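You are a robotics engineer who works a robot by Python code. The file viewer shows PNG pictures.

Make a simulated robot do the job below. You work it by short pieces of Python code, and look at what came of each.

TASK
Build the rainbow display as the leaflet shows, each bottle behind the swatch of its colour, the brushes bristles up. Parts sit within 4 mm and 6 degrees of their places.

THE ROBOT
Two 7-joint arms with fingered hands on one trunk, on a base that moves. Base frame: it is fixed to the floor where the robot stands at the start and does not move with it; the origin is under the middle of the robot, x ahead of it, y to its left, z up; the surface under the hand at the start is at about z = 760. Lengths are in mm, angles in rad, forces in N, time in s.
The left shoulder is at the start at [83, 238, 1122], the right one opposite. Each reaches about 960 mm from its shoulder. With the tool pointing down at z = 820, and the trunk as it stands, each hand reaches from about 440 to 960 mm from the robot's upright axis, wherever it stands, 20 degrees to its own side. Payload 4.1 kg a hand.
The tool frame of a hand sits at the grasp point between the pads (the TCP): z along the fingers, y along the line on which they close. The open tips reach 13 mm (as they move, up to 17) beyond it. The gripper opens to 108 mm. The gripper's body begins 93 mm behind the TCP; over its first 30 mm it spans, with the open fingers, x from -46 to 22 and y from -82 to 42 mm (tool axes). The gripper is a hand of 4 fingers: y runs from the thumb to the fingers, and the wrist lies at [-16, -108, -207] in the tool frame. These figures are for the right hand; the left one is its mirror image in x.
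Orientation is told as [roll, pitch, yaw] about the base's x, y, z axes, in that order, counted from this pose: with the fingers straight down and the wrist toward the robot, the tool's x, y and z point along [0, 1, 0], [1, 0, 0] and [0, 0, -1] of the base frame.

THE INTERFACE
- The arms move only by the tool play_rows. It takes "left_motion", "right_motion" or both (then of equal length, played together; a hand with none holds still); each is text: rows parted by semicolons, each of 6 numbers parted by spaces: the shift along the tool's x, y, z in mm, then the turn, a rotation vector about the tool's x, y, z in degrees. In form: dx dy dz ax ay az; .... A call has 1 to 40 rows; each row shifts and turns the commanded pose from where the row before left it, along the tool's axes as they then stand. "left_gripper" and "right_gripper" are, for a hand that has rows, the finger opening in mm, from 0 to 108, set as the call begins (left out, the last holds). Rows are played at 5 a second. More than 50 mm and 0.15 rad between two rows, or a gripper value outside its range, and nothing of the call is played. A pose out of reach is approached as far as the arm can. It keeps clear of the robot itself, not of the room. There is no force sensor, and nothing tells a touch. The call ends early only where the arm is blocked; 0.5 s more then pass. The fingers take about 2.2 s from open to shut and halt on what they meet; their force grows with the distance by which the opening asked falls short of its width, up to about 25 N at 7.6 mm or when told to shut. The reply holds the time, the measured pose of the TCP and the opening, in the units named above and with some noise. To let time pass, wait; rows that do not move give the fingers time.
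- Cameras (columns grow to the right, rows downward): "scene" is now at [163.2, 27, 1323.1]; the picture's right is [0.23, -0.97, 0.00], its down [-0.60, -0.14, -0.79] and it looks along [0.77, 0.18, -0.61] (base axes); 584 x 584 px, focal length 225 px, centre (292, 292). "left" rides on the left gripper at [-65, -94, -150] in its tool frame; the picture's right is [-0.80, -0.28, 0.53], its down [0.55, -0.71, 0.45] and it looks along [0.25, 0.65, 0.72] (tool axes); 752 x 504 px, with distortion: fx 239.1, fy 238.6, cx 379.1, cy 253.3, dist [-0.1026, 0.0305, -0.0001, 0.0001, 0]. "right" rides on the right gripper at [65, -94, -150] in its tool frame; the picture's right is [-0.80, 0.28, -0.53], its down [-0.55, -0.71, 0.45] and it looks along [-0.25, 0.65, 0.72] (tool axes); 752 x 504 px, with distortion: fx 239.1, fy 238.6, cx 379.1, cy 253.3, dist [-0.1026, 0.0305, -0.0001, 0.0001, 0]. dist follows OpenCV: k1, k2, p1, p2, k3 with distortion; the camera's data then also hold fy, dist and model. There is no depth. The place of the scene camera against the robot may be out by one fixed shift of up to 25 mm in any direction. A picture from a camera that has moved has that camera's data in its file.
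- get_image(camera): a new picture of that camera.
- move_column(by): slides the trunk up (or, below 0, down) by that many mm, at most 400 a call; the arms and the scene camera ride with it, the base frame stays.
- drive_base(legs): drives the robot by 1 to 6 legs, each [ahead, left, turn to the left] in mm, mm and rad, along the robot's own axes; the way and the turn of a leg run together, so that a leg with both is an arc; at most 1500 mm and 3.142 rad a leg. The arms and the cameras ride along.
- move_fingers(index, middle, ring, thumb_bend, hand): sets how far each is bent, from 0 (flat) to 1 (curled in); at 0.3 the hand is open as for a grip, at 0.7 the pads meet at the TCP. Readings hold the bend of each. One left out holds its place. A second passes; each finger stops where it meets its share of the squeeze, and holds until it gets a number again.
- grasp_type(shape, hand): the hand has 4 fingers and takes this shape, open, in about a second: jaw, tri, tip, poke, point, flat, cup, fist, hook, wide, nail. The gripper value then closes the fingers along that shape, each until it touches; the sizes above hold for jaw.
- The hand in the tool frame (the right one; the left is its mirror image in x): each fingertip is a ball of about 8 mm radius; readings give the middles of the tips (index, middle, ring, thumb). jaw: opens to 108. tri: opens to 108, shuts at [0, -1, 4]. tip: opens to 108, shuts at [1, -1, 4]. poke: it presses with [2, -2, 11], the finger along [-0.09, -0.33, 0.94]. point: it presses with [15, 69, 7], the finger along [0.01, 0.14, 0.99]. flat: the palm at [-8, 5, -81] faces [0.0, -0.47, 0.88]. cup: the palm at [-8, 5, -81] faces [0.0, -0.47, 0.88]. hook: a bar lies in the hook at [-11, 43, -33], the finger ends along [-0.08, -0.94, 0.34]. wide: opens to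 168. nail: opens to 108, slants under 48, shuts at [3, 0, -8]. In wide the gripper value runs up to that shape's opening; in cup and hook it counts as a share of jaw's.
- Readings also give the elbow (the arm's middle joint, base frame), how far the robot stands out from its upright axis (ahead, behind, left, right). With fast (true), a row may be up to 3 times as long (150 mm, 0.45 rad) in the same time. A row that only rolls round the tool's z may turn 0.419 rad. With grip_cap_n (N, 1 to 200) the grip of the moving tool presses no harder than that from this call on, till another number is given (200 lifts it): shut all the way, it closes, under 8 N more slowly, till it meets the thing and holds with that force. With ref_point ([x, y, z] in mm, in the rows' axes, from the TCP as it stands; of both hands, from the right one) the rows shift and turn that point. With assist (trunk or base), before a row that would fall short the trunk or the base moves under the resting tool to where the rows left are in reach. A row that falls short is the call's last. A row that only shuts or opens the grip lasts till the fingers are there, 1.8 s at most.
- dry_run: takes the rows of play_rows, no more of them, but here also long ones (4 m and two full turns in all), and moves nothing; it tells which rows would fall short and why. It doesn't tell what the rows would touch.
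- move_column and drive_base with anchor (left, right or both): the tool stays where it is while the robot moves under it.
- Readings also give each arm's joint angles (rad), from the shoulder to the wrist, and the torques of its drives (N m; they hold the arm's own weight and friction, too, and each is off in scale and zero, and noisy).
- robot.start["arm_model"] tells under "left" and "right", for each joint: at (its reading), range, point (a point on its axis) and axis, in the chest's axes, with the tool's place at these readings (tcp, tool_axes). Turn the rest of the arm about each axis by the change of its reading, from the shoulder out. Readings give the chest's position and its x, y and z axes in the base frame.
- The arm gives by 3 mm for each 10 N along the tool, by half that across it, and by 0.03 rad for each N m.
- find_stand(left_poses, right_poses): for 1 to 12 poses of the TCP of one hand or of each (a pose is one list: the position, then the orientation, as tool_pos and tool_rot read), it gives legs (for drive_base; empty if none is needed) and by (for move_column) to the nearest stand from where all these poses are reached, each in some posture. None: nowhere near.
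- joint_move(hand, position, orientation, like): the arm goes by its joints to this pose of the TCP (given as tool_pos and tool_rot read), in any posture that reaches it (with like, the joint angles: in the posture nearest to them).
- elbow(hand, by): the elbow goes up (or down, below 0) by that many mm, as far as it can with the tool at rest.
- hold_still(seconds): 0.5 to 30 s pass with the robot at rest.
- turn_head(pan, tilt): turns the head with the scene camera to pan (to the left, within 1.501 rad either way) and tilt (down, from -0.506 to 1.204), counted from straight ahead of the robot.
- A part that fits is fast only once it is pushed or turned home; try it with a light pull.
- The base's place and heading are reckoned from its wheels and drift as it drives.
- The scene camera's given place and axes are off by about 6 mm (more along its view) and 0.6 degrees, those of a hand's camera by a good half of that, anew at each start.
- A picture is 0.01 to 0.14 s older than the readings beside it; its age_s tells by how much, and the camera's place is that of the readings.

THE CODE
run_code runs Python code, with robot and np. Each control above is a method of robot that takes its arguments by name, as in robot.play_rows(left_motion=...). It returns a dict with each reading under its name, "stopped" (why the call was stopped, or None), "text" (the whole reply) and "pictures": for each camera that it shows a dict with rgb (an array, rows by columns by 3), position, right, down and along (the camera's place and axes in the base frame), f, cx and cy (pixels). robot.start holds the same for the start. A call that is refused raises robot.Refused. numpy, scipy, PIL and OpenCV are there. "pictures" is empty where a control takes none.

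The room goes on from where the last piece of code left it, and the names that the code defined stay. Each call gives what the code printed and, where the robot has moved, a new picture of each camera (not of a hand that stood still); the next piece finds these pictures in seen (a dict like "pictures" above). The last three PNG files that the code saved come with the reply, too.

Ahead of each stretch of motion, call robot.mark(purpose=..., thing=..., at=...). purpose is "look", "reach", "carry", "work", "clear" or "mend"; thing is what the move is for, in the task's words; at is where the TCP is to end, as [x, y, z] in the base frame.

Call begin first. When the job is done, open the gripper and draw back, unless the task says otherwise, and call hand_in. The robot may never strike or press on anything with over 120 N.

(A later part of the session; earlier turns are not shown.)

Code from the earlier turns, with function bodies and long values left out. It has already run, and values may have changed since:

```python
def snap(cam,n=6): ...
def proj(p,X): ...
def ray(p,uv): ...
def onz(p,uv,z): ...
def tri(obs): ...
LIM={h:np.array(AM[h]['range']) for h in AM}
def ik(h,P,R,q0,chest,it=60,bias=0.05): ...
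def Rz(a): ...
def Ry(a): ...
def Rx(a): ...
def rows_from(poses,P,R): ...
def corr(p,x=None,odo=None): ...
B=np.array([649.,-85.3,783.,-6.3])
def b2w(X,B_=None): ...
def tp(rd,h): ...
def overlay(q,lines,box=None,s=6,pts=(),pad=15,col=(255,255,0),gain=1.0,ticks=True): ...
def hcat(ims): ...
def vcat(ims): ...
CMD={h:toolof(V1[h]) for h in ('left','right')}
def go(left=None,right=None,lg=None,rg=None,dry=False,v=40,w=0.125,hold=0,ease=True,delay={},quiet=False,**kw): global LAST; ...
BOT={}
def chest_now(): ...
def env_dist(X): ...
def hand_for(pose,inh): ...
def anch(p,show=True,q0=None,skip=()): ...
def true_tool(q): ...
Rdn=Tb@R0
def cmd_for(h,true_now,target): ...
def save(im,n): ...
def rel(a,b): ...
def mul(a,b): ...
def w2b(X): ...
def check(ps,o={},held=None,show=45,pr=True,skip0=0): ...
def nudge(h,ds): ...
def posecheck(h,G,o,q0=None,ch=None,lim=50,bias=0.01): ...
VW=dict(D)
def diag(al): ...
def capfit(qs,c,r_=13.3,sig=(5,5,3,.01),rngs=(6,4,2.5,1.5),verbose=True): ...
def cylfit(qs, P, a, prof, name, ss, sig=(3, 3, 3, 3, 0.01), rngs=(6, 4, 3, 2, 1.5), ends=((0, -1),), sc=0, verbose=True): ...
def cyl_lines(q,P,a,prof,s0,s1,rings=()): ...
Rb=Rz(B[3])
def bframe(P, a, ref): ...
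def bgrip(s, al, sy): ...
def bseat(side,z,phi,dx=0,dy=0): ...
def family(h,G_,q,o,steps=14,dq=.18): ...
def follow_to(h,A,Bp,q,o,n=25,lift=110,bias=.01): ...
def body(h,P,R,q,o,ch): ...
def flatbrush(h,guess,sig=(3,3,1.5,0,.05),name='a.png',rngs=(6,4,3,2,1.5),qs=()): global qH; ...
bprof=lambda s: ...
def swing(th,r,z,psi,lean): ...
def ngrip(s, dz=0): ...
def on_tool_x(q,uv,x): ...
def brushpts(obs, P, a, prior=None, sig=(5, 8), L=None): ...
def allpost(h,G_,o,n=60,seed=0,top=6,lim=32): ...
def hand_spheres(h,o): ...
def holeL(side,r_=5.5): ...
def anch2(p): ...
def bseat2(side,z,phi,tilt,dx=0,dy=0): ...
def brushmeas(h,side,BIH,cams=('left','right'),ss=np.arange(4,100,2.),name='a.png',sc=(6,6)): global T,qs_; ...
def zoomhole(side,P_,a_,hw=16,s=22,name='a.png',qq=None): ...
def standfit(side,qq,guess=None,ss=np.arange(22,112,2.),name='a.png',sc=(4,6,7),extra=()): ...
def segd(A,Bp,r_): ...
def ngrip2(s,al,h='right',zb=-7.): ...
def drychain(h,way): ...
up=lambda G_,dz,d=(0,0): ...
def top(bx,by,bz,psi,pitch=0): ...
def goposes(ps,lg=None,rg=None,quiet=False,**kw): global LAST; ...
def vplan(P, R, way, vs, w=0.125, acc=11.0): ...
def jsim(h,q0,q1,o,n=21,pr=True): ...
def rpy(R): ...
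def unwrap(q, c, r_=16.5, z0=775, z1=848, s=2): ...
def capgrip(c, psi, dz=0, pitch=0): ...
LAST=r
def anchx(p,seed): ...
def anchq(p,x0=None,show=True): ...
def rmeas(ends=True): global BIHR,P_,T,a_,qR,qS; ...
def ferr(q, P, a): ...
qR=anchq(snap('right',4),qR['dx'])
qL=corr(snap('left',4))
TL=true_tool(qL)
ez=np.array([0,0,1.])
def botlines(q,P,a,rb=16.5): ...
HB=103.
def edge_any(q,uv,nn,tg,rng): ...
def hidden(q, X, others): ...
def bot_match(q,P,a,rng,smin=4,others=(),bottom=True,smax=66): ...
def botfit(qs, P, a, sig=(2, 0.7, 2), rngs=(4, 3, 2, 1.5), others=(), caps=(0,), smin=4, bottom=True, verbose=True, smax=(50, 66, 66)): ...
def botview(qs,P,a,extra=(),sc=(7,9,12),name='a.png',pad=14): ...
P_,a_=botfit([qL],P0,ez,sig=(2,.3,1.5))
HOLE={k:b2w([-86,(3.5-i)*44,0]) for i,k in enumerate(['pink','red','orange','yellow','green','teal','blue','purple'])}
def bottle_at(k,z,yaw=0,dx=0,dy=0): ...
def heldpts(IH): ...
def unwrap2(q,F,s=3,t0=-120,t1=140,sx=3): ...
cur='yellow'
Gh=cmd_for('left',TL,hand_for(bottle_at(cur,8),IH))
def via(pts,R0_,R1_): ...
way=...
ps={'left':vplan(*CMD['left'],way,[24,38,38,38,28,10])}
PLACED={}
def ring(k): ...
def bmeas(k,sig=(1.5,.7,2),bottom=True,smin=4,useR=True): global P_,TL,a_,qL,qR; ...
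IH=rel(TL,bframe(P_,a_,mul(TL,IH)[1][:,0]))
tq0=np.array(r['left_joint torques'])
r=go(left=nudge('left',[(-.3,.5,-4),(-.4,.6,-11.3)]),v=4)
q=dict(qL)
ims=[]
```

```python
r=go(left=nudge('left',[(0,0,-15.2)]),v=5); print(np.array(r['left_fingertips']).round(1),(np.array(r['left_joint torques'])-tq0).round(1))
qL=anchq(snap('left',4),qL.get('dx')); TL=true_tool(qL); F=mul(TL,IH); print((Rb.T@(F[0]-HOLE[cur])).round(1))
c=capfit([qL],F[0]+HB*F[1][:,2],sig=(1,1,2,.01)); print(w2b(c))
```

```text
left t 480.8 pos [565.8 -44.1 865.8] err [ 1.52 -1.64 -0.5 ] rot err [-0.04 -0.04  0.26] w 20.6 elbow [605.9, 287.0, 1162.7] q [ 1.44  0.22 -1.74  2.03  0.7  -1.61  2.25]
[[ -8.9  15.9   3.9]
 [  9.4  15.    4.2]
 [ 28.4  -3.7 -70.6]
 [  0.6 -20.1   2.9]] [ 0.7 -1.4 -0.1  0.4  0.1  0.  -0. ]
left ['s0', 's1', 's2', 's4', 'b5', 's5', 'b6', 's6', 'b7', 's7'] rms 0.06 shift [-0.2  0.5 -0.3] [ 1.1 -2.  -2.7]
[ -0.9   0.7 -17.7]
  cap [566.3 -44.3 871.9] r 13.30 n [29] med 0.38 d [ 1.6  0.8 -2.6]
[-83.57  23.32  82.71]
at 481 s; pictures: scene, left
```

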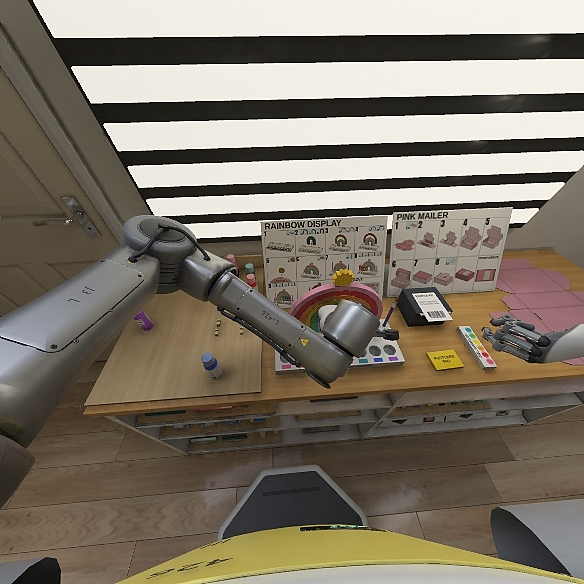

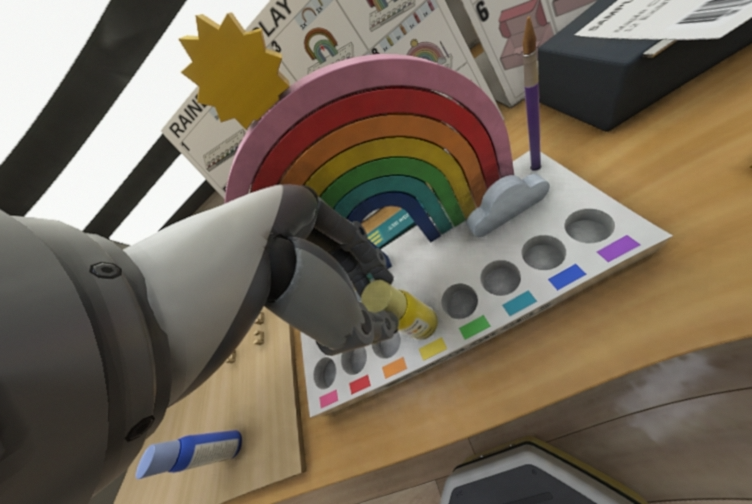

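```python
r=go(left=nudge('left',[(-.5,0,-1.6)]),v=2,quiet=True); print((np.array(r['left_joint torques'])-tq0).round(1), tp(r,'left')[0]-CMD['left'][0])
robot.mark(purpose='clear',thing='yellow bottle',at=[float(x) for x in CMD['left'][0]+[0,0,60]])
r=go(left=[],lg=40,hold=2)
def seated(k,yaw=0,name='a.png'):
    global qL,qR,TL,P_,a_
    qL=anchq(snap('left',4),qL.get('dx'),show=False); qR=dict(qR); qR['rgb']=snap('right',4)['rgb']; TL=true_tool(qL)
    P_,a_=botfit([qL,qR],HOLE[k]-[0,0,19.5],ez,sig=(1,2,1.5),others=list(PLACED.values()),bottom=False,smin=26); botview([qL,qR],P_,a_,extra=ring(k),name=name)
    print('  off',(Rb.T@(P_-HOLE[k])).round(1),'tilt %.1f'%np.degrees(np.arccos(a_[2])))
    save(unwrap2(qL,bframe(P_,a_,-Rb[:,0])),'b.png')
seated(cur)
```

```text
[-0.1 -1.5 -0.5 -0.1  0.1 -0.  -0.1] [ 1.02 -2.5   1.3 ]
left t 483.6 pos [564.9 -44.8 866.2] err [ 1.12 -2.4   1.5 ] rot err [-0.04 -0.04  0.26] w 40.8 elbow [603.7, 288.2, 1165.4] q [ 1.44  0.22 -1.74  2.03  0.7  -1.61  2.25]
  n [50, 23] med 0.21 bottom [-87.9  19.3 -21.1] axis [0.005, 0.018, 1.0] dr 0.01 d [ 1.6  0.8 -1.6]
  off [ -1.9  -2.7 -21.1] tilt 1.1
at 484 s; pictures: scene, left, a.png, b.png
```

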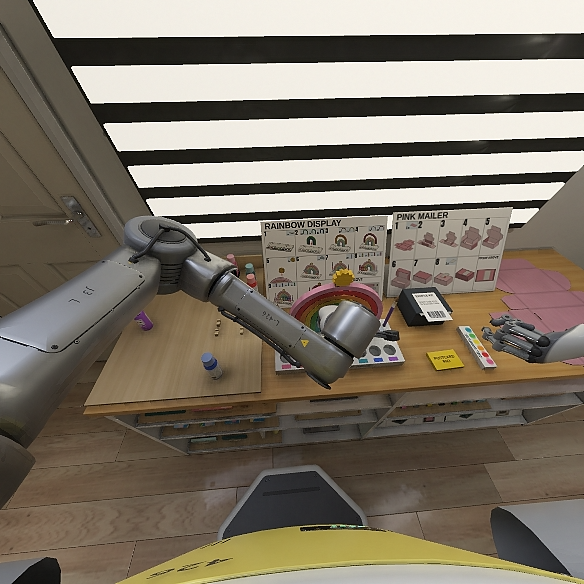

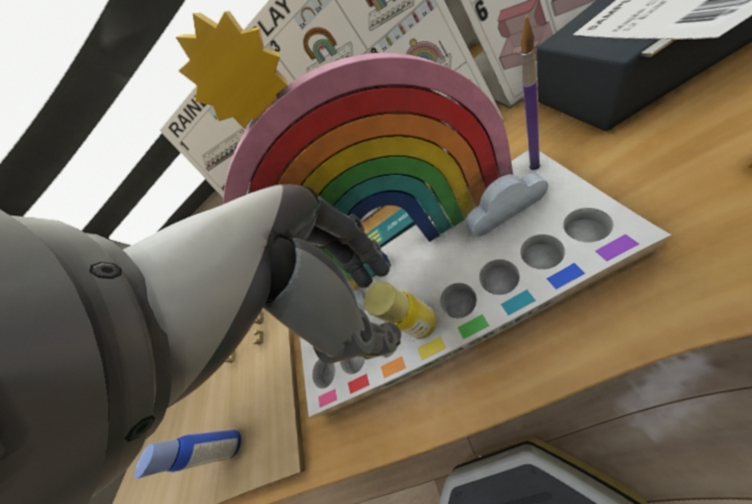

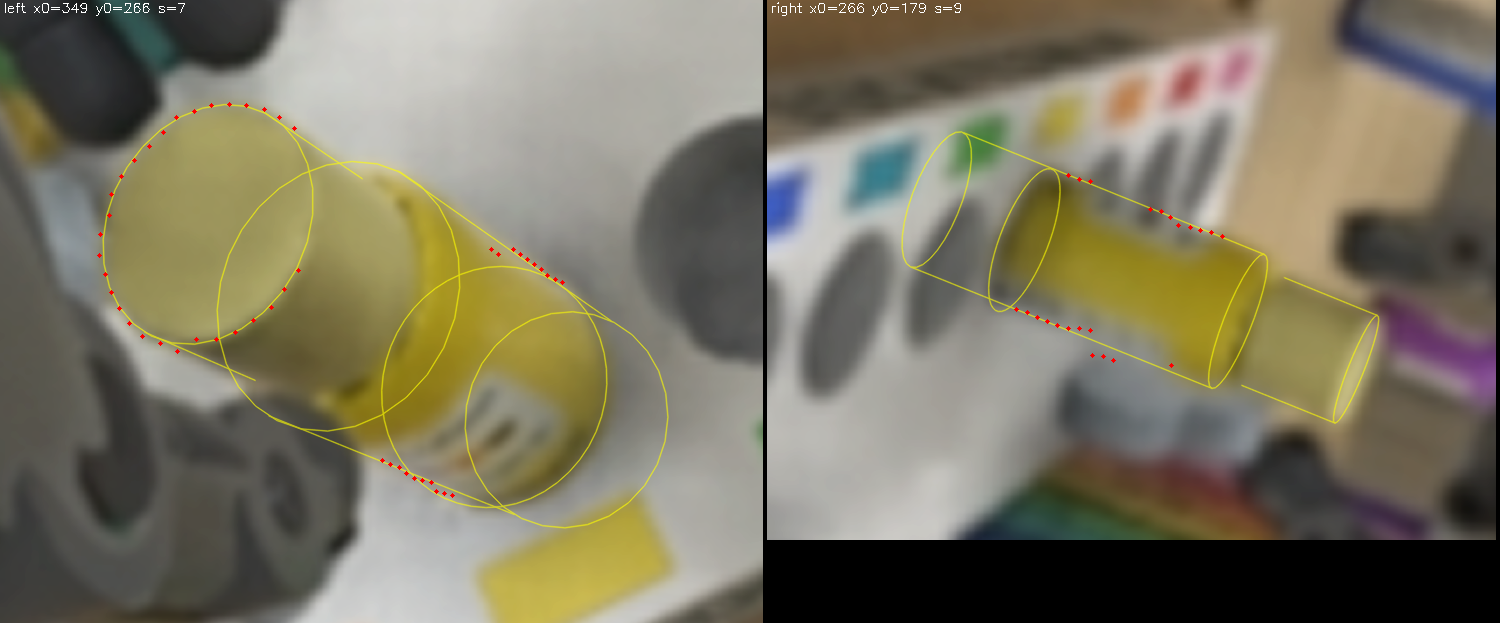

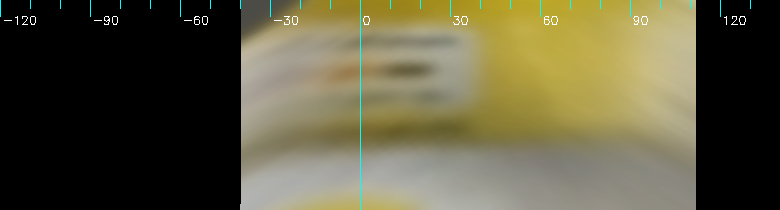

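```python
PLACED['yellow']=HOLE['yellow']+[0,0,82.5]; BOT['yellow']=PLACED['yellow']
Fk=lambda k,yaw=0: bframe([*BOT[k][:2],769.5],ez,Rz(yaw)@-Rb[:,0])
save(vcat([unwrap2(VW['LB'],Fk('red'),t0=-180,t1=120),unwrap2(VW['qL'],Fk('red'),t0=-180,t1=120),unwrap2(VW['qL'],bframe(b2w([113.4,267,-19.7]),ez,-Rb[:,0]),t0=-180,t1=120),unwrap2(VW['qL'],Fk('orange'),t0=-180,t1=120)]),'a.png')
X,e=tri([(VW['WL'],(496,19)),(VW['RB'],(607,0))]) if False else (None,None)
print(w2b(onz(VW['WL'],(617,246),767)).round())
d=ray(VW['WL'],(496,19)); o=VW['WL']['position']; t=(208-w2b(o)[1])/(Rb.T@d)[1]; print('top corner',w2b(o+t*d).round())
for p_ in [(160,208,140),(160,220,140),(190,220,250),(150,208,140)]: print(p_,env_dist(np.array([b2w(p_)]))['leaflet'].round())
q0=np.array(LAST['left_joint angles'])
for psi in (-55,-65,-75,-85):
    Gk=capgrip(BOT['red'],psi); print('pick',psi,end=''); qp=follow_to('left',CMD['left'],Gk,q0,38,lift=120)
    Gp_=capgrip(HOLE['red']+[0,0,82.5],psi+152); print('   place',psi+152,end=''); follow_to('left',Gk,Gp_,qp,38,lift=120)
```

```text
[119. 209. -22.]
top corner [269. 208. 233.]
(160, 208, 140) [42.]
(160, 220, 140) [43.]
(190, 220, 250) [71.]
(150, 208, 140) [51.]
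pick -55  q [ 1.47  0.76 -1.8   1.49  1.62 -0.39  0.06] margin 0.37 j6min 0.38 ep 0.0 elbow [ 603.  475. 1237.] {'orange': (29, 16), 'teal': (19, 6), 'red': (5, 0), 'leaflet': (-2, 2)}
   place 97  q [ 2.03 -0.01 -2.07  1.69  2.15 -1.25  2.98] margin 0.02 j6min 0.35 ep 14.7 elbow [ 535.  148. 1342.] {'yellow': (26, 16), 'rainbow': (14, 24), 'sun': (-24, 24)}
pick -65  q [ 1.4   0.74 -1.63  1.39  1.88 -0.55 -0.39] margin 0.37 j6min 0.41 ep 0.0 elbow [ 603.  475. 1215.] {'orange': (25, 16), 'teal': (24, 5), 'red': (5, 0), 'leaflet': (-2, 2)}
   place 87  q [ 1.4   0.18 -1.52  1.8   1.5  -1.99  2.98] margin 0.02 j6min 0.32 ep 22.0 elbow [ 596.  271. 1152.] {'yellow': (26, 16), 'rainbow': (17, 24), 'sun': (-7, 24)}
pick -75  q [ 1.34  0.7  -1.49  1.28  2.   -0.73 -0.72] margin 0.37 j6min 0.43 ep 0.0 elbow [ 603.  467. 1195.] {'orange': (22, 16), 'teal': (28, 11), 'red': (5, 0), 'leaflet': (0, 7)}
   place 77  q [ 1.37  0.18 -1.53  1.86  1.38 -1.99  2.98] margin 0.02 j6min 0.36 ep 22.6 elbow [ 595.  276. 1141.] {'yellow': (29, 16), 'rainbow': (28, 24), 'sun': (13, 24)}
pick -85  q [ 1.32  0.65 -1.39  1.15  2.08 -0.91 -0.98] margin 0.36 j6min 0.43 ep 0.0 elbow [ 606.  450. 1181.] {'orange': (21, 16), 'teal': (29, 11), 'red': (5, 0), 'leaflet': (-3, 7)}
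   place 67  q [ 1.36  0.19 -1.56  1.92  1.28 -1.99  2.98] margin 0.02 j6min 0.41 ep 17.7 elbow [ 596.  281. 1139.] {'cloudtopL': (31, 0)}
at 484 s; pictures: a.png
```

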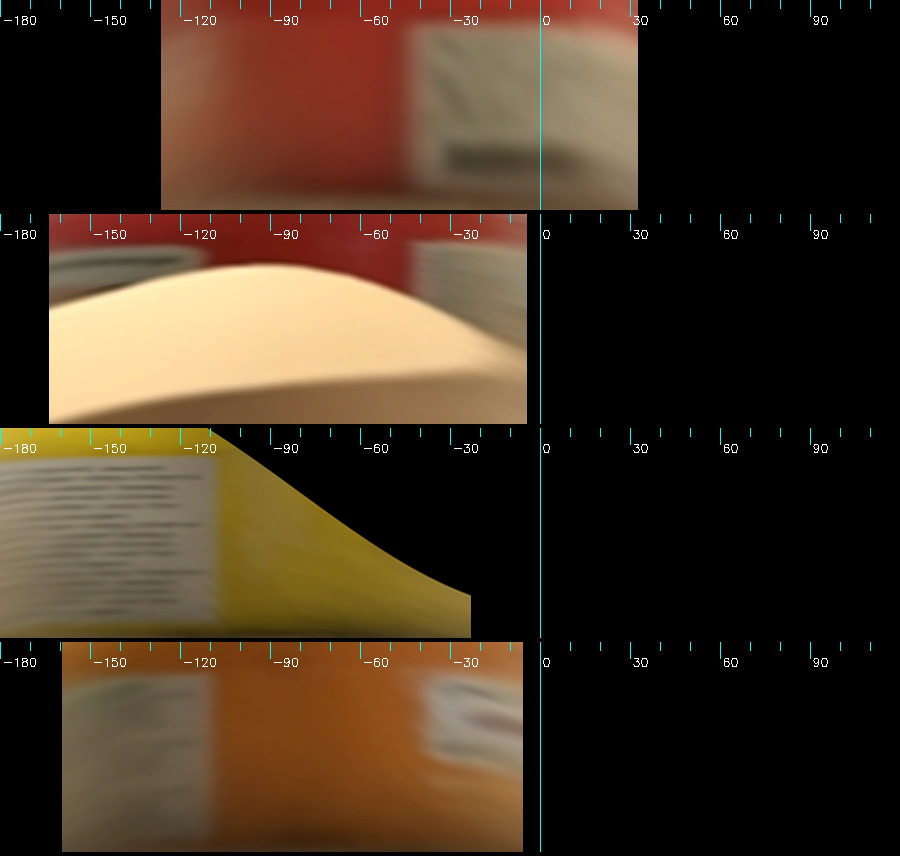

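```python
print(LAST['trunk travel left (down, up)'])
def capgrip(c,psi,dz=0,pitch=0,roll=0):   # hand on a bottle cap whose top centre is c
    R=Rz(psi)@Rdn@Rx(pitch)@Ry(roll); return np.array(c)+[0,0,-11.5+dz]-R@np.array([0.3,-.5,3.6]),R
print((Rb.T@capgrip(BOT['red'],0,0,10,0)[1][:,2]).round(2),(Rb.T@capgrip(BOT['red'],0,0,0,10)[1][:,2]).round(2))
ch=chest_now()
def bestq(h,G_,q,o,skip=(),steps=10):
    q,ep,er=ik(h,*G_,q,ch,150,0.0)
    cand=[q] if ep<.5 else []
    for seed in (q+[.3,0,-.4,0,0,0,0],q-[.3,0,-.4,0,0,0,0],q-[.6,0,-.8,0,0,0,0]):
        q2,ep,er=ik(h,*G_,seed,ch,100,0.02)
        if ep<.5 and er<.01: cand.append(q2)
    if not cand: return None,-1,{}
    mg=lambda q: np.minimum(q-LIM[h][:,0],LIM[h][:,1]-q).min(); q=max(cand,key=mg)
    X,r_=body(h,*G_,q,o,ch); return q,mg(q),{k:round((d-r_).min()) for k,d in env_dist(X).items() if (d-r_).min()<22 and k not in skip}
for pitch,roll in [(0,0),(-12,0),(12,0),(0,12),(0,-12),(-12,12),(-12,-12)]:
    print('pitch',pitch,'roll',roll)
    for pp in (35,50,65):
        q,m,c_=bestq('left',capgrip(HOLE['red']+[0,0,82.5],pp,0,pitch,roll),np.array([1.3,.25,-1.6,2,1.,-1.8,2.6]),38)
        q2,m2,c2=bestq('left',capgrip(BOT['red'],pp-152,0,pitch,roll),np.array([1.3,.65,-1.4,1.1,2.1,-.9,-1.]),36,skip=('red',))
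        print('   place',pp,'m %.2f'%m,None if q is None else q[4:].round(2),c_,'| pick',pp-152,'m %.2f'%m2,None if q2 is None else q2[3:].round(2),c2)
```

```text
[-725.0, 215.0]
[-0.17  0.   -0.98] [-0.    0.17 -0.98]
pitch 0 roll 0
   place 35 m 0.17 [ 1.04 -1.77  2.84] {} | pick -117 m 0.47 [ 0.51  1.91 -1.53 -1.68] {'teal': 22, 'leaflet': 0}
   place 50 m 0.02 [ 1.11 -1.98  2.95] {} | pick -102 m 0.73 [ 0.88  2.14 -1.2  -1.36] {'leaflet': 1}
   place 65 m -1.00 None {} | pick -87 m 0.97 [ 1.14  1.9  -1.03 -0.96] {'leaflet': -4}
pitch -12 roll 0
   place 35 m 0.02 [ 0.98 -1.99  2.9 ] {} | pick -117 m -1.00 None {}
   place 50 m -1.00 None {} | pick -102 m 0.63 [ 0.72  2.03 -1.38 -1.48] {'orange': 19, 'leaflet': 8}
   place 65 m -1.00 None {} | pick -87 m 0.88 [ 1.1   1.86 -1.12 -1.1 ] {'orange': 16, 'leaflet': 7}
pitch 12 roll 0
   place 35 m 0.29 [ 1.09 -1.61  2.72] {'rainbow': 21, 'cloudtopL': 20} | pick -117 m 0.70 [ 0.84  2.02 -1.31 -1.48] {'leaflet': -5}
   place 50 m 0.11 [ 1.08 -1.9   2.83] {} | pick -102 m 0.84 [ 0.99  2.02 -1.14 -1.18] {'leaflet': -8}
   place 65 m -1.00 None {} | pick -87 m 0.93 [ 1.13  1.79 -1.08 -0.81] {'leaflet': -12}
pitch 0 roll 12
   place 35 m 0.22 [ 1.25 -1.79  2.68] {} | pick -117 m 0.76 [ 1.01  2.1  -1.17 -1.63] {'leaflet': 8}
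   place 50 m 0.16 [ 1.44 -1.78  2.84] {} | pick -102 m 0.99 [ 1.24  1.85 -1.01 -1.24] {'leaflet': 5}
   place 65 m 0.02 [ 1.72 -1.6   2.98] {'rainbow': 14, 'sun': 8} | pick -87 m 1.10 [ 1.41  1.73 -0.75 -0.84] {'leaflet': 1}
pitch 0 roll -12
   place 35 m 0.11 [ 0.7  -1.89  2.85] {} | pick -117 m -1.00 None {}
   place 50 m -1.00 None {} | pick -102 m -1.00 None {}
   place 65 m -1.00 None {} | pick -87 m 0.65 [ 0.69  1.99 -1.33 -1.1 ] {'teal': 20, 'leaflet': -3}
pitch -12 roll 12
   place 35 m 0.17 [ 1.32 -1.8   2.83] {} | pick -117 m 0.64 [ 0.74  2.22 -1.35 -1.81] {'orange': 20, 'leaflet': 13}
   place 50 m 0.06 [ 1.55 -1.78  2.94] {} | pick -102 m 0.86 [ 1.12  2.   -1.08 -1.43] {'orange': 15, 'leaflet': 10}
   place 65 m 0.04 [ 1.91 -1.56  2.97] {'yellow': 21, 'rainbow': 21} | pick -87 m 1.11 [ 1.38  1.75 -0.84 -1.02] {'orange': 16, 'leaflet': 10}
pitch -12 roll -12
   place 35 m -1.00 None {} | pick -117 m -1.00 None {}
   place 50 m -1.00 None {} | pick -102 m -1.00 None {}
   place 65 m -1.00 None {} | pick -87 m 0.58 [ 0.61  1.9  -1.42 -1.23] {'orange': 17, 'teal': 20, 'leaflet': 6}
at 484 s; pictures: none, as the robot has not moved
```

```python
PIT,ROL=-5,14; PSI=-114
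GK=capgrip(BOT['red'],PSI,0,PIT,ROL)
q,m,c_=bestq('left',capgrip(HOLE['red']+[0,0,82.5],PSI+152,0,PIT,ROL),np.array([1.3,.25,-1.6,2,1.,-1.8,2.6]),38); print(q.round(2),m,c_)
def rot(psi,f): return Rz(psi)@Rdn@Rx(PIT*f)@Ry(ROL*f)
way=[up(CMD['left'],45,(-2,3)),(b2w([-62,115,190]),rot(-3,.1)),(b2w([20,215,212]),rot(-28,.4)),(b2w([120,280,180]),rot(-80,.8)),up(GK,62,(-10,16)),up(GK,34,(0,5))]
ps={'left':vplan(*CMD['left'],way,[24,38,38,38,32,14])}
check(ps,{'left':38},show=45,skip0=2); print(robot.dry_run(left_motion=rows_from(ps['left'],*CMD['left']))['text'][:100])
q=np.array(LAST['left_joint angles'])
for i,(P1,R1) in enumerate(ps['left']):
    q,ep,er=ik('left',P1,R1,q,ch,25,.02)
    if i%2==0: print(i,w2b(P1).round(),q.round(2),body('left',P1,R1,q,38,ch)[0][32].round())
```

```text
[ 1.66  0.12 -1.83  1.91  1.35 -1.79  2.75] 0.2188644179917456 {}
28 clear: {'left-orange': (38, 27, 16), 'left-teal': (33, 27, 15), 'left-red': (18, 27, 0), 'left-yellow': (34, 2, 0), 'left-leaflet': (20, 27, 5), 'left-rainbow': (24, 3, 7), 'left-sun': (26, 3, 2)} {'left': (0.16, 'j', 4, 'row', 7)} {'left': [1.29, 0.66, -1.24, 1.08, 2.2, -1.13, -1.62]}
every row is in reach
left fingertips at the last pose, as now bent (base frame): [[835.0, 145.0, 89
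0 [-87.  25.  84.] [ 1.45  0.23 -1.73  2.04  0.71 -1.61  2.24] [ 603.  286. 1169.]
2 [-88.  29. 126.] [ 1.5   0.27 -1.66  2.11  0.79 -1.65  2.24] [ 609.  292. 1197.]
4 [-76.  78. 171.] [ 1.55  0.42 -1.62  2.25  0.83 -1.65  2.18] [ 618.  342. 1236.]
6 [-47. 140. 198.] [ 1.57  0.64 -1.63  2.35  0.79 -1.55  2.02] [ 614.  417. 1267.]
8 [ -6. 191. 210.] [ 1.56  0.84 -1.66  2.33  0.72 -1.3   1.68] [ 595.  493. 1283.]
10 [ 30. 223. 212.] [ 1.53  0.97 -1.67  2.26  0.7  -1.02  1.35] [ 574.  539. 1288.]
12 [ 59. 246. 206.] [ 1.52  1.05 -1.7   2.17  0.76 -0.76  1.03] [ 560.  564. 1291.]
14 [ 83. 264. 197.] [ 1.57  1.07 -1.78  2.06  0.93 -0.5   0.66] [ 555.  568. 1305.]
16 [106. 276. 187.] [ 1.74  1.01 -2.01  1.94  1.43 -0.22  0.08] [ 561.  537. 1349.]
18 [126. 281. 177.] [ 1.56  1.   -1.69  1.77  1.99 -0.48 -0.71] [ 569.  544. 1301.]
20 [141. 281. 168.] [ 1.42  0.94 -1.46  1.59  2.13 -0.72 -1.08] [ 578.  538. 1254.]
22 [154. 279. 156.] [ 1.34  0.85 -1.31  1.39  2.2  -0.96 -1.36] [ 588.  516. 1220.]
24 [169. 275. 138.] [ 1.3   0.74 -1.23  1.19  2.2  -1.13 -1.56] [ 598.  483. 1193.]
26 [178. 267. 115.] [ 1.27  0.67 -1.2   1.11  2.16 -1.15 -1.59] [ 601.  463. 1174.]
at 484 s; pictures: scene
```

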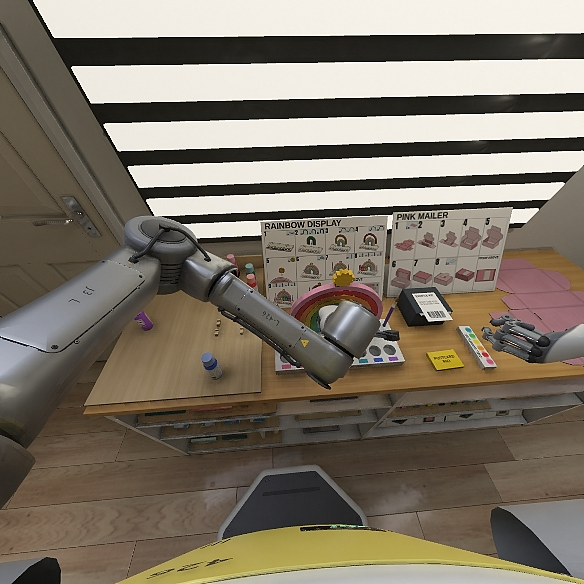

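```python
robot.mark(purpose='reach',thing='red bottle',at=[float(x) for x in GK[0]])
r=goposes(ps,lg=37); print(np.array(r['left_fingertips']).round(1))
def capmeas(k,name='a.png'):
    global qL,TL
    qL=corr(snap('left',4)); TL=true_tool(qL); c=capfit([qL],BOT[k],sig=(3,3,.3,.01)); print(k,w2b(c).round(1),'moved',(Rb.T@(c-BOT[k])).round(1))
    save(overlay(qL,botlines(qL,np.array([c[0],c[1],c[2]-HB]),ez),s=5,pad=55,gain=1.15),name); return c
c=capmeas('red'); VW['Lred']=qL
save(unwrap2(qL,bframe([c[0],c[1],769.5],ez,-Rb[:,0]),t0=-180,t1=90),'b.png')
```

```text
left t 489.7 pos [180.5 264.6 108.4] err [ 1.12  0.15 -0.85] rot err [0.04 0.26 0.14] w 38.7 elbow [606.0, 463.4, 1184.8] q [ 1.31  0.68 -1.28  1.11  2.23 -1.1  -1.61]
[[ -9.1  26.9   4.3]
 [  8.6  26.6   4.4]
 [ 27.1  -7.9 -58.7]
 [  1.1 -27.1   3.2]]
  cap [856.9 160.4 872.5] r 13.30 n [31] med 0.15 d [ 0.9  1.2 -0. ]
red [181.4 260.3  83.3] moved [ 0.8  1.3 -0. ]
at 490 s; pictures: scene, left, a.png, b.png
```

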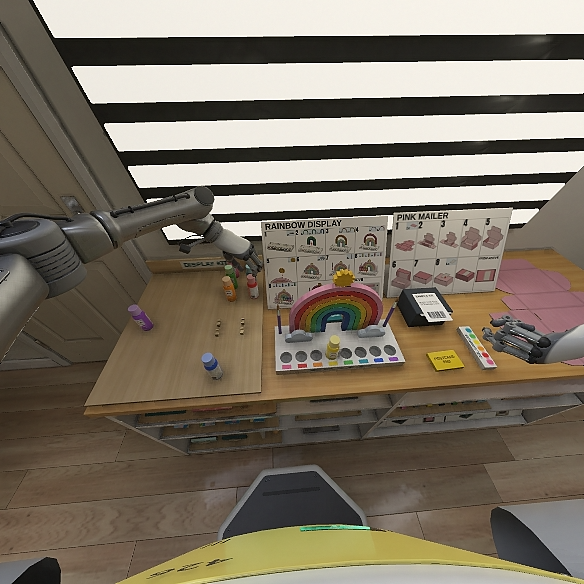

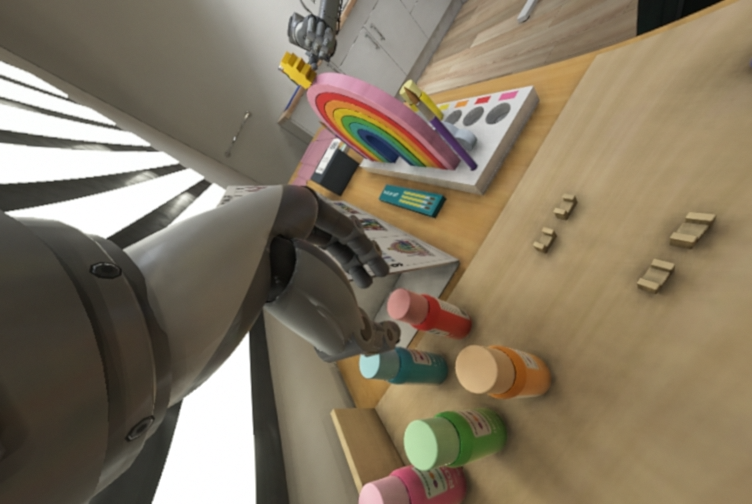

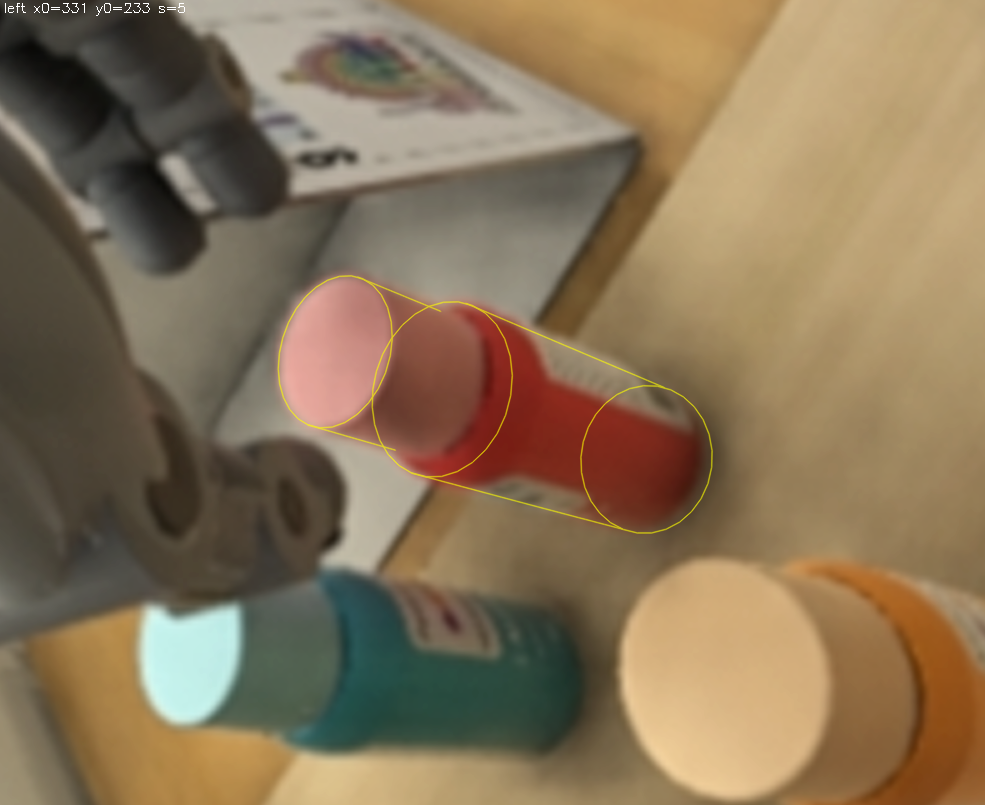

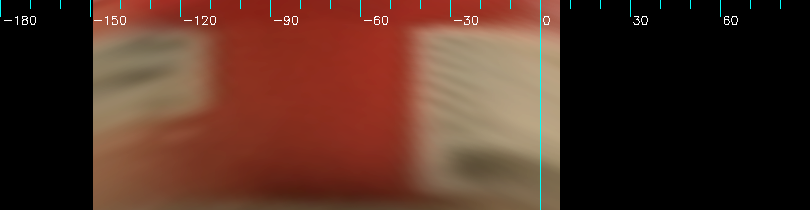

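```python
print(w2b(onz(qL,(458.6,261),767)).round(1)); print('edge pts',[w2b(onz(qL,(349,280),B[2]+z)).round().tolist() for z in (90,110,130)])
cur='red'; BOT[cur]=c; GK=capgrip(c,PSI,0,PIT,ROL); WL=cmd_for('left',TL,GK); posecheck('left',WL,37,lim=25)
GP=capgrip(HOLE['red']+[0,0,82.5],PSI+152,0,PIT,ROL)
chain=[WL,up(WL,40,(-6,12)),(b2w([110,280,170]),rot(-80,1)),(b2w([10,240,185]),rot(-25,1)),(b2w([-70,180,170]),rot(20,1)),up(GP,40),GP]
drychain('left',chain);
```

```text
[119.2 210.2 -22.2]
edge pts [[200.0, 186.0, 90.0], [191.0, 217.0, 110.0], [181.0, 248.0, 130.0]]
  q [ 1.26  0.62 -1.27  1.03  2.21 -1.1  -1.67] ep 0.0 elbow [ 605.  445. 1162.] {'orange': (24, 17), 'red': (1, 15), 'leaflet': (9, 6)}
every row is in reach
left fingertips at the last pose, as now bent (base frame): [[603.0, 47.0, 860.0], [594.0, 62.0, 864.0], [558.0, 43.0, 926.0], [552.0, 28.0, 858.0]]
at 490 s; pictures: scene
```

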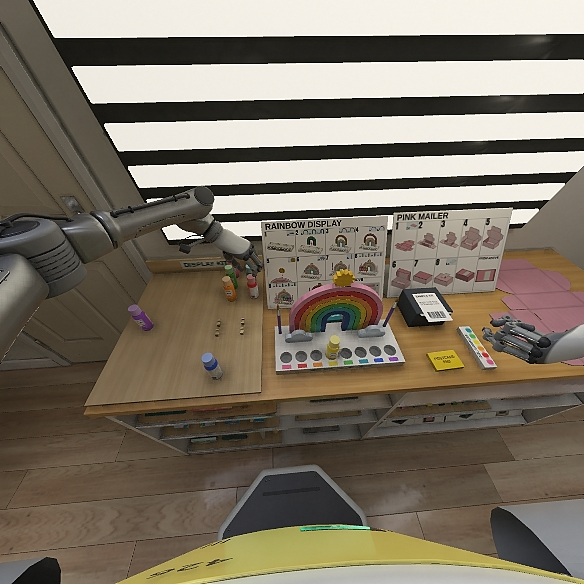

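```python
r=go(left=[up(WL,19,(0,.5)),WL],v=9)
qL=corr(snap('left',3)); TL=true_tool(qL); d=(BOT[cur]-[0,0,11.5]-TL[0])@TL[1]; print('cap in hand',d.round(1))
assert np.abs(d-[.3,-.5,3.6]).max()<3.2
r=go(left=[],lg=0,hold=4,quiet=True); print(np.array(r['left_fingertips']).round(1))
qL=corr(snap('left',4)); TL=true_tool(qL)
P_,a_=botfit([qL],BOT[cur]-[0,0,HB],ez,sig=(2,.3,1.5)); botview([qL],P_,a_,sc=(8,))
IH=rel(TL,bframe(P_,a_,Rz(-152)@-Rb[:,0]))
```

```text
left t 491.2 pos [855.9 158.9 863.9] err [ 1.07  0.02 -0.37] rot err [-0.1   0.26  0.45] w 38.7 elbow [603.4, 449.6, 1165.3] q [ 1.28  0.63 -1.3   1.05  2.23 -1.08 -1.66]
cap in hand [ 0.  -1.7  3. ]
[[ -9.   16.1   3.7]
 [  9.8  15.8   3.8]
 [ 27.2  -6.1 -68.9]
 [  0.9 -20.1   2.9]]
  n [77] med 0.32 bottom [180.4 257.5 -19.7] axis [-0.001, 0.033, 0.999] dr 0.22 d [ 1.  -0.3 -0.1]
at 493 s; pictures: scene, left, a.png
```

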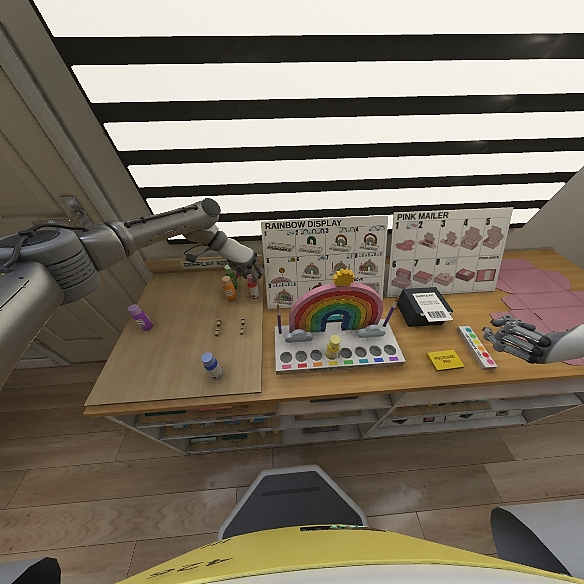

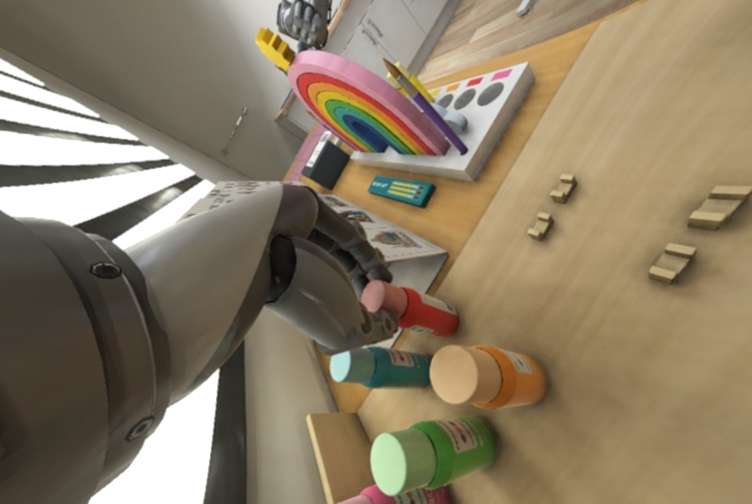

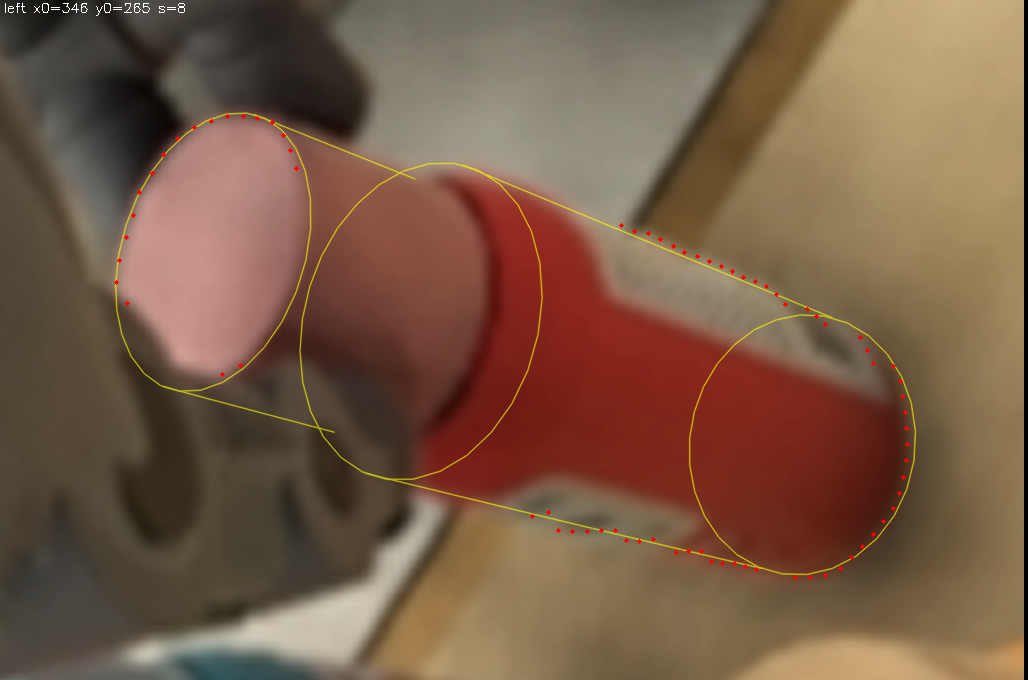

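```python
IH=rel(TL,bframe(BOT[cur]-[0,0,HB],ez,Rz(-152)@-Rb[:,0])); BOT.pop(cur)
Gh=cmd_for('left',TL,hand_for(bottle_at(cur,8),IH)); print(w2b(Gh[0]).round(1))
R0c=CMD['left'][1]; rz=lambda d: Rz(d)@R0c
way=[up(CMD['left'],36,(-6,7)),(b2w([120,275,160]),rz(32)),(b2w([25,255,178]),rz(88)),(b2w([-62,200,170]),rz(128)),up(Gh,26,(-2,12)),Gh]
ps={'left':vplan(*CMD['left'],way,[20,36,38,38,30,11])}
check(ps,{'left':24},heldpts(IH),show=45,skip0=1); print(robot.dry_run(left_motion=rows_from(ps['left'],*CMD['left']))['text'][:100])
```

```text
[-85.2 109.5 102.8]
31 clear: {'left-orange': (36, 1, 16), 'left-teal': (34, 1, 15), 'left-leaflet': (24, 1, 5), 'left-rainbow': (29, 30, 2), 'left-brushL': (43, 22, 0), 'held-orange': (38, 3, 1), 'held-teal': (28, 1, 7), 'held-table': (25, 1, 4), 'held-base': (8, 30, 4), 'held-leaflet': (37, 1, 29), 'held-cloudL': (32, 30, 4), 'held-cloudtopL': (31, 30, 12)} {'left': (0.02, 'j', 6, 'row', 20)} {'left': [1.63, 0.16, -1.74, 1.95, 1.35, -1.89, 2.73]}
every row is in reach
left fingertips at the last pose, as now bent (base frame): [[595.0, 42.0, 887
at 493 s; pictures: scene
```

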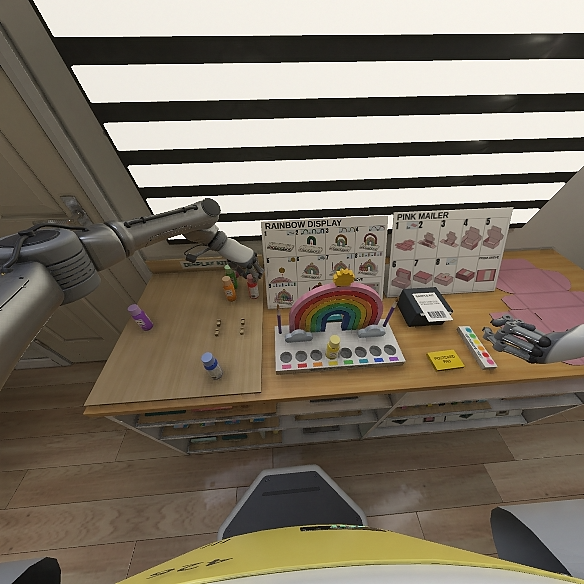

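```python
robot.mark(purpose='carry',thing='red bottle',at=[float(x) for x in hand_for(bottle_at(cur,-20),IH)[0]])
r=goposes(ps); print(np.array(r['left_fingertips']).round(1)); qL['dx']=None
bmeas(cur)
qS=anch(snap('scene',6),show=False); F=bframe(P_,a_,-Rb[:,0]); save(vcat([unwrap2(qL,F),unwrap2(qR,F),unwrap2(qS,F)]),'b.png')
```

```text
left t 500.1 pos [-82.5 108.1 104.4] err [ 2.49 -1.71  1.62] rot err [0.04 0.04 0.19] w 19.8 elbow [594.0, 228.5, 1259.0] q [ 1.71  0.14 -1.79  1.95  1.41 -1.8   2.75]
[[-10.   17.5   4.2]
 [  8.9  15.4   4.7]
 [ 27.   -4.1 -70.8]
 [  1.1 -18.6   3.3]]
left ['s0', 's1', 's2', 's3', 'b4', 's4'] rms 0.03 shift [0.7 0.  0.5] [-0.2 -0.6 -1.2]
  carried [-84.9 107.    9.2]
  n [75, 37] med 0.21 bottom [-84.7 111.9   9.1] axis [0.014, -0.061, 0.998] dr 0.05 d [-1.1  1.  -0.3]
  off [1.3 1.9 9.1]
at 500 s; pictures: scene, left, a.png, b.png
```

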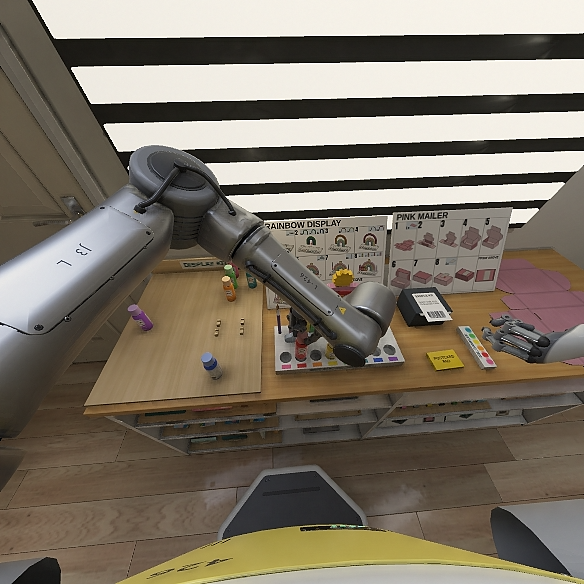

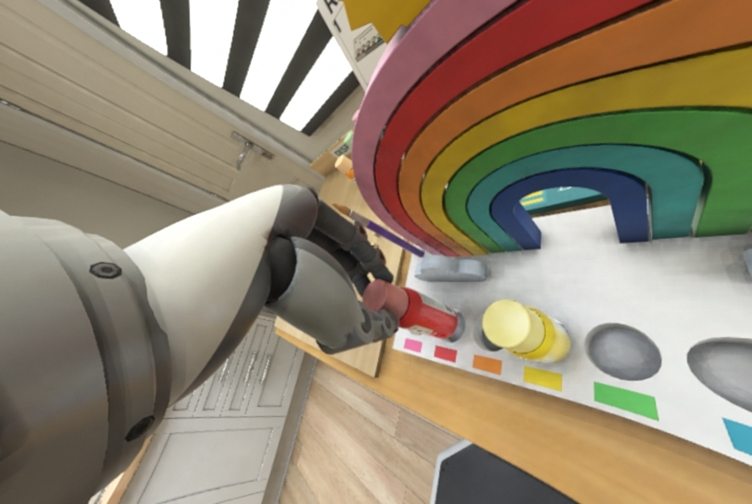

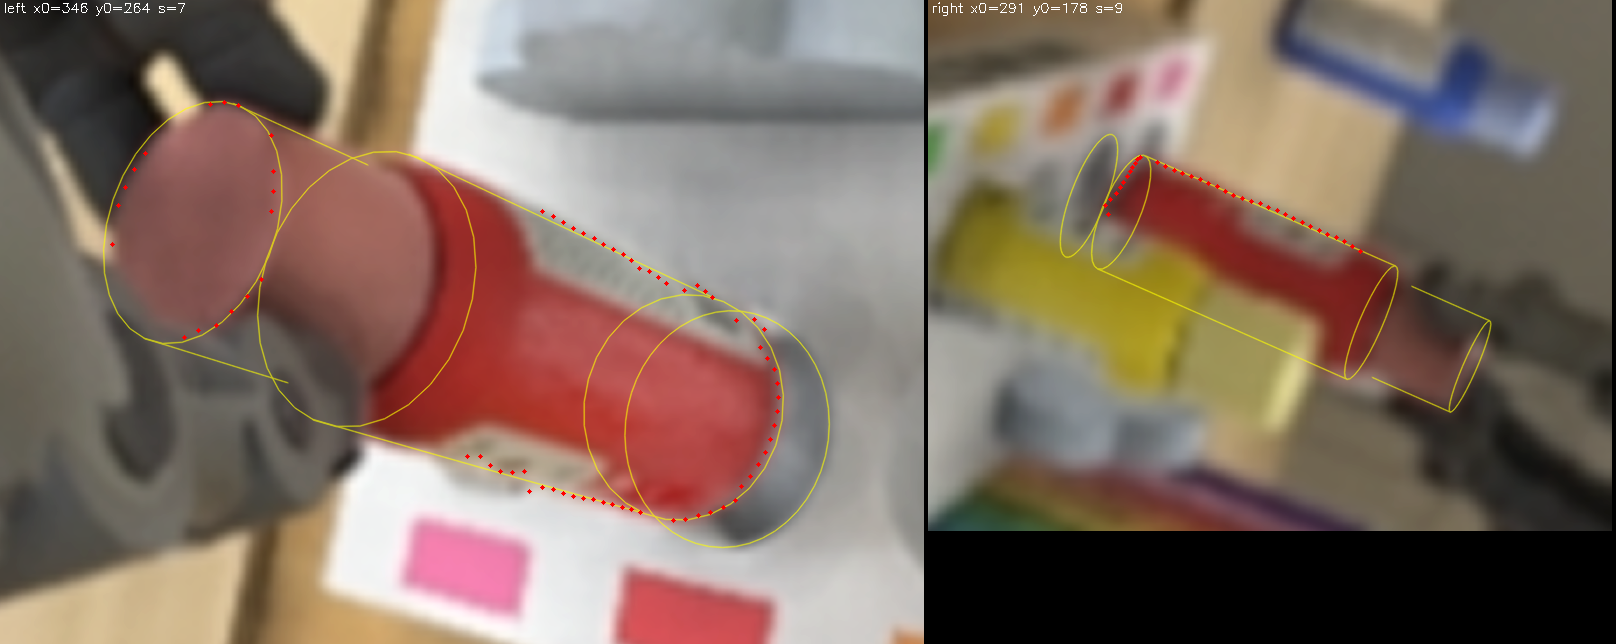

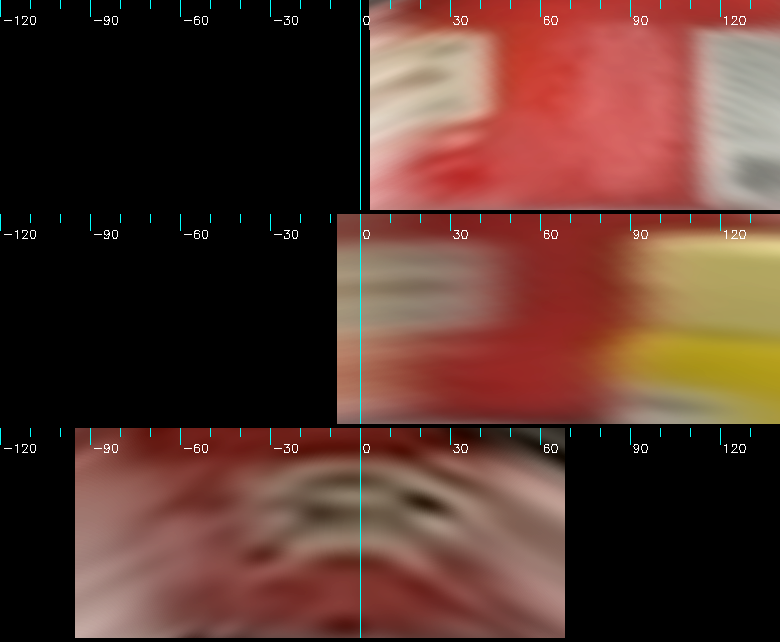

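```python
qS=anch(snap('scene',10)); F=mul(TL,IH)
P_,a_=botfit([qL,qR,qS],P_,a_,sig=(1.5,.7,3),others=list(PLACED.values()),smax=(50,66,70)); botview([qL,qR,qS],P_,a_,extra=ring(cur),sc=(5,7,16),pad=8); print('  off',(Rb.T@(P_-HOLE[cur])).round(1))
P2,a2=botfit([qL,qR,qS],F[0],F[1][:,2],sig=(1.5,.7,3),others=list(PLACED.values()),smax=(50,66,70),bottom=False)
```

```text
scene 3 holes rms 0.03 shift [-0.16  0.15 -0.03] [-0.5  -0.18  0.19]
  n [77, 37, 75] med 0.33 bottom [-85.1 111.9   9. ] axis [0.031, -0.073, 0.997] dr -0.14 d [-1.   1.2 -0.2]
  off [0.9 1.9 9. ]
  n [55, 25, 54] med 0.30 bottom [-84.8 110.9   8.7] axis [0.015, -0.052, 0.999] dr -0.06 d [-1.1  1.1 -0.7]
at 500 s; pictures: a.png
```

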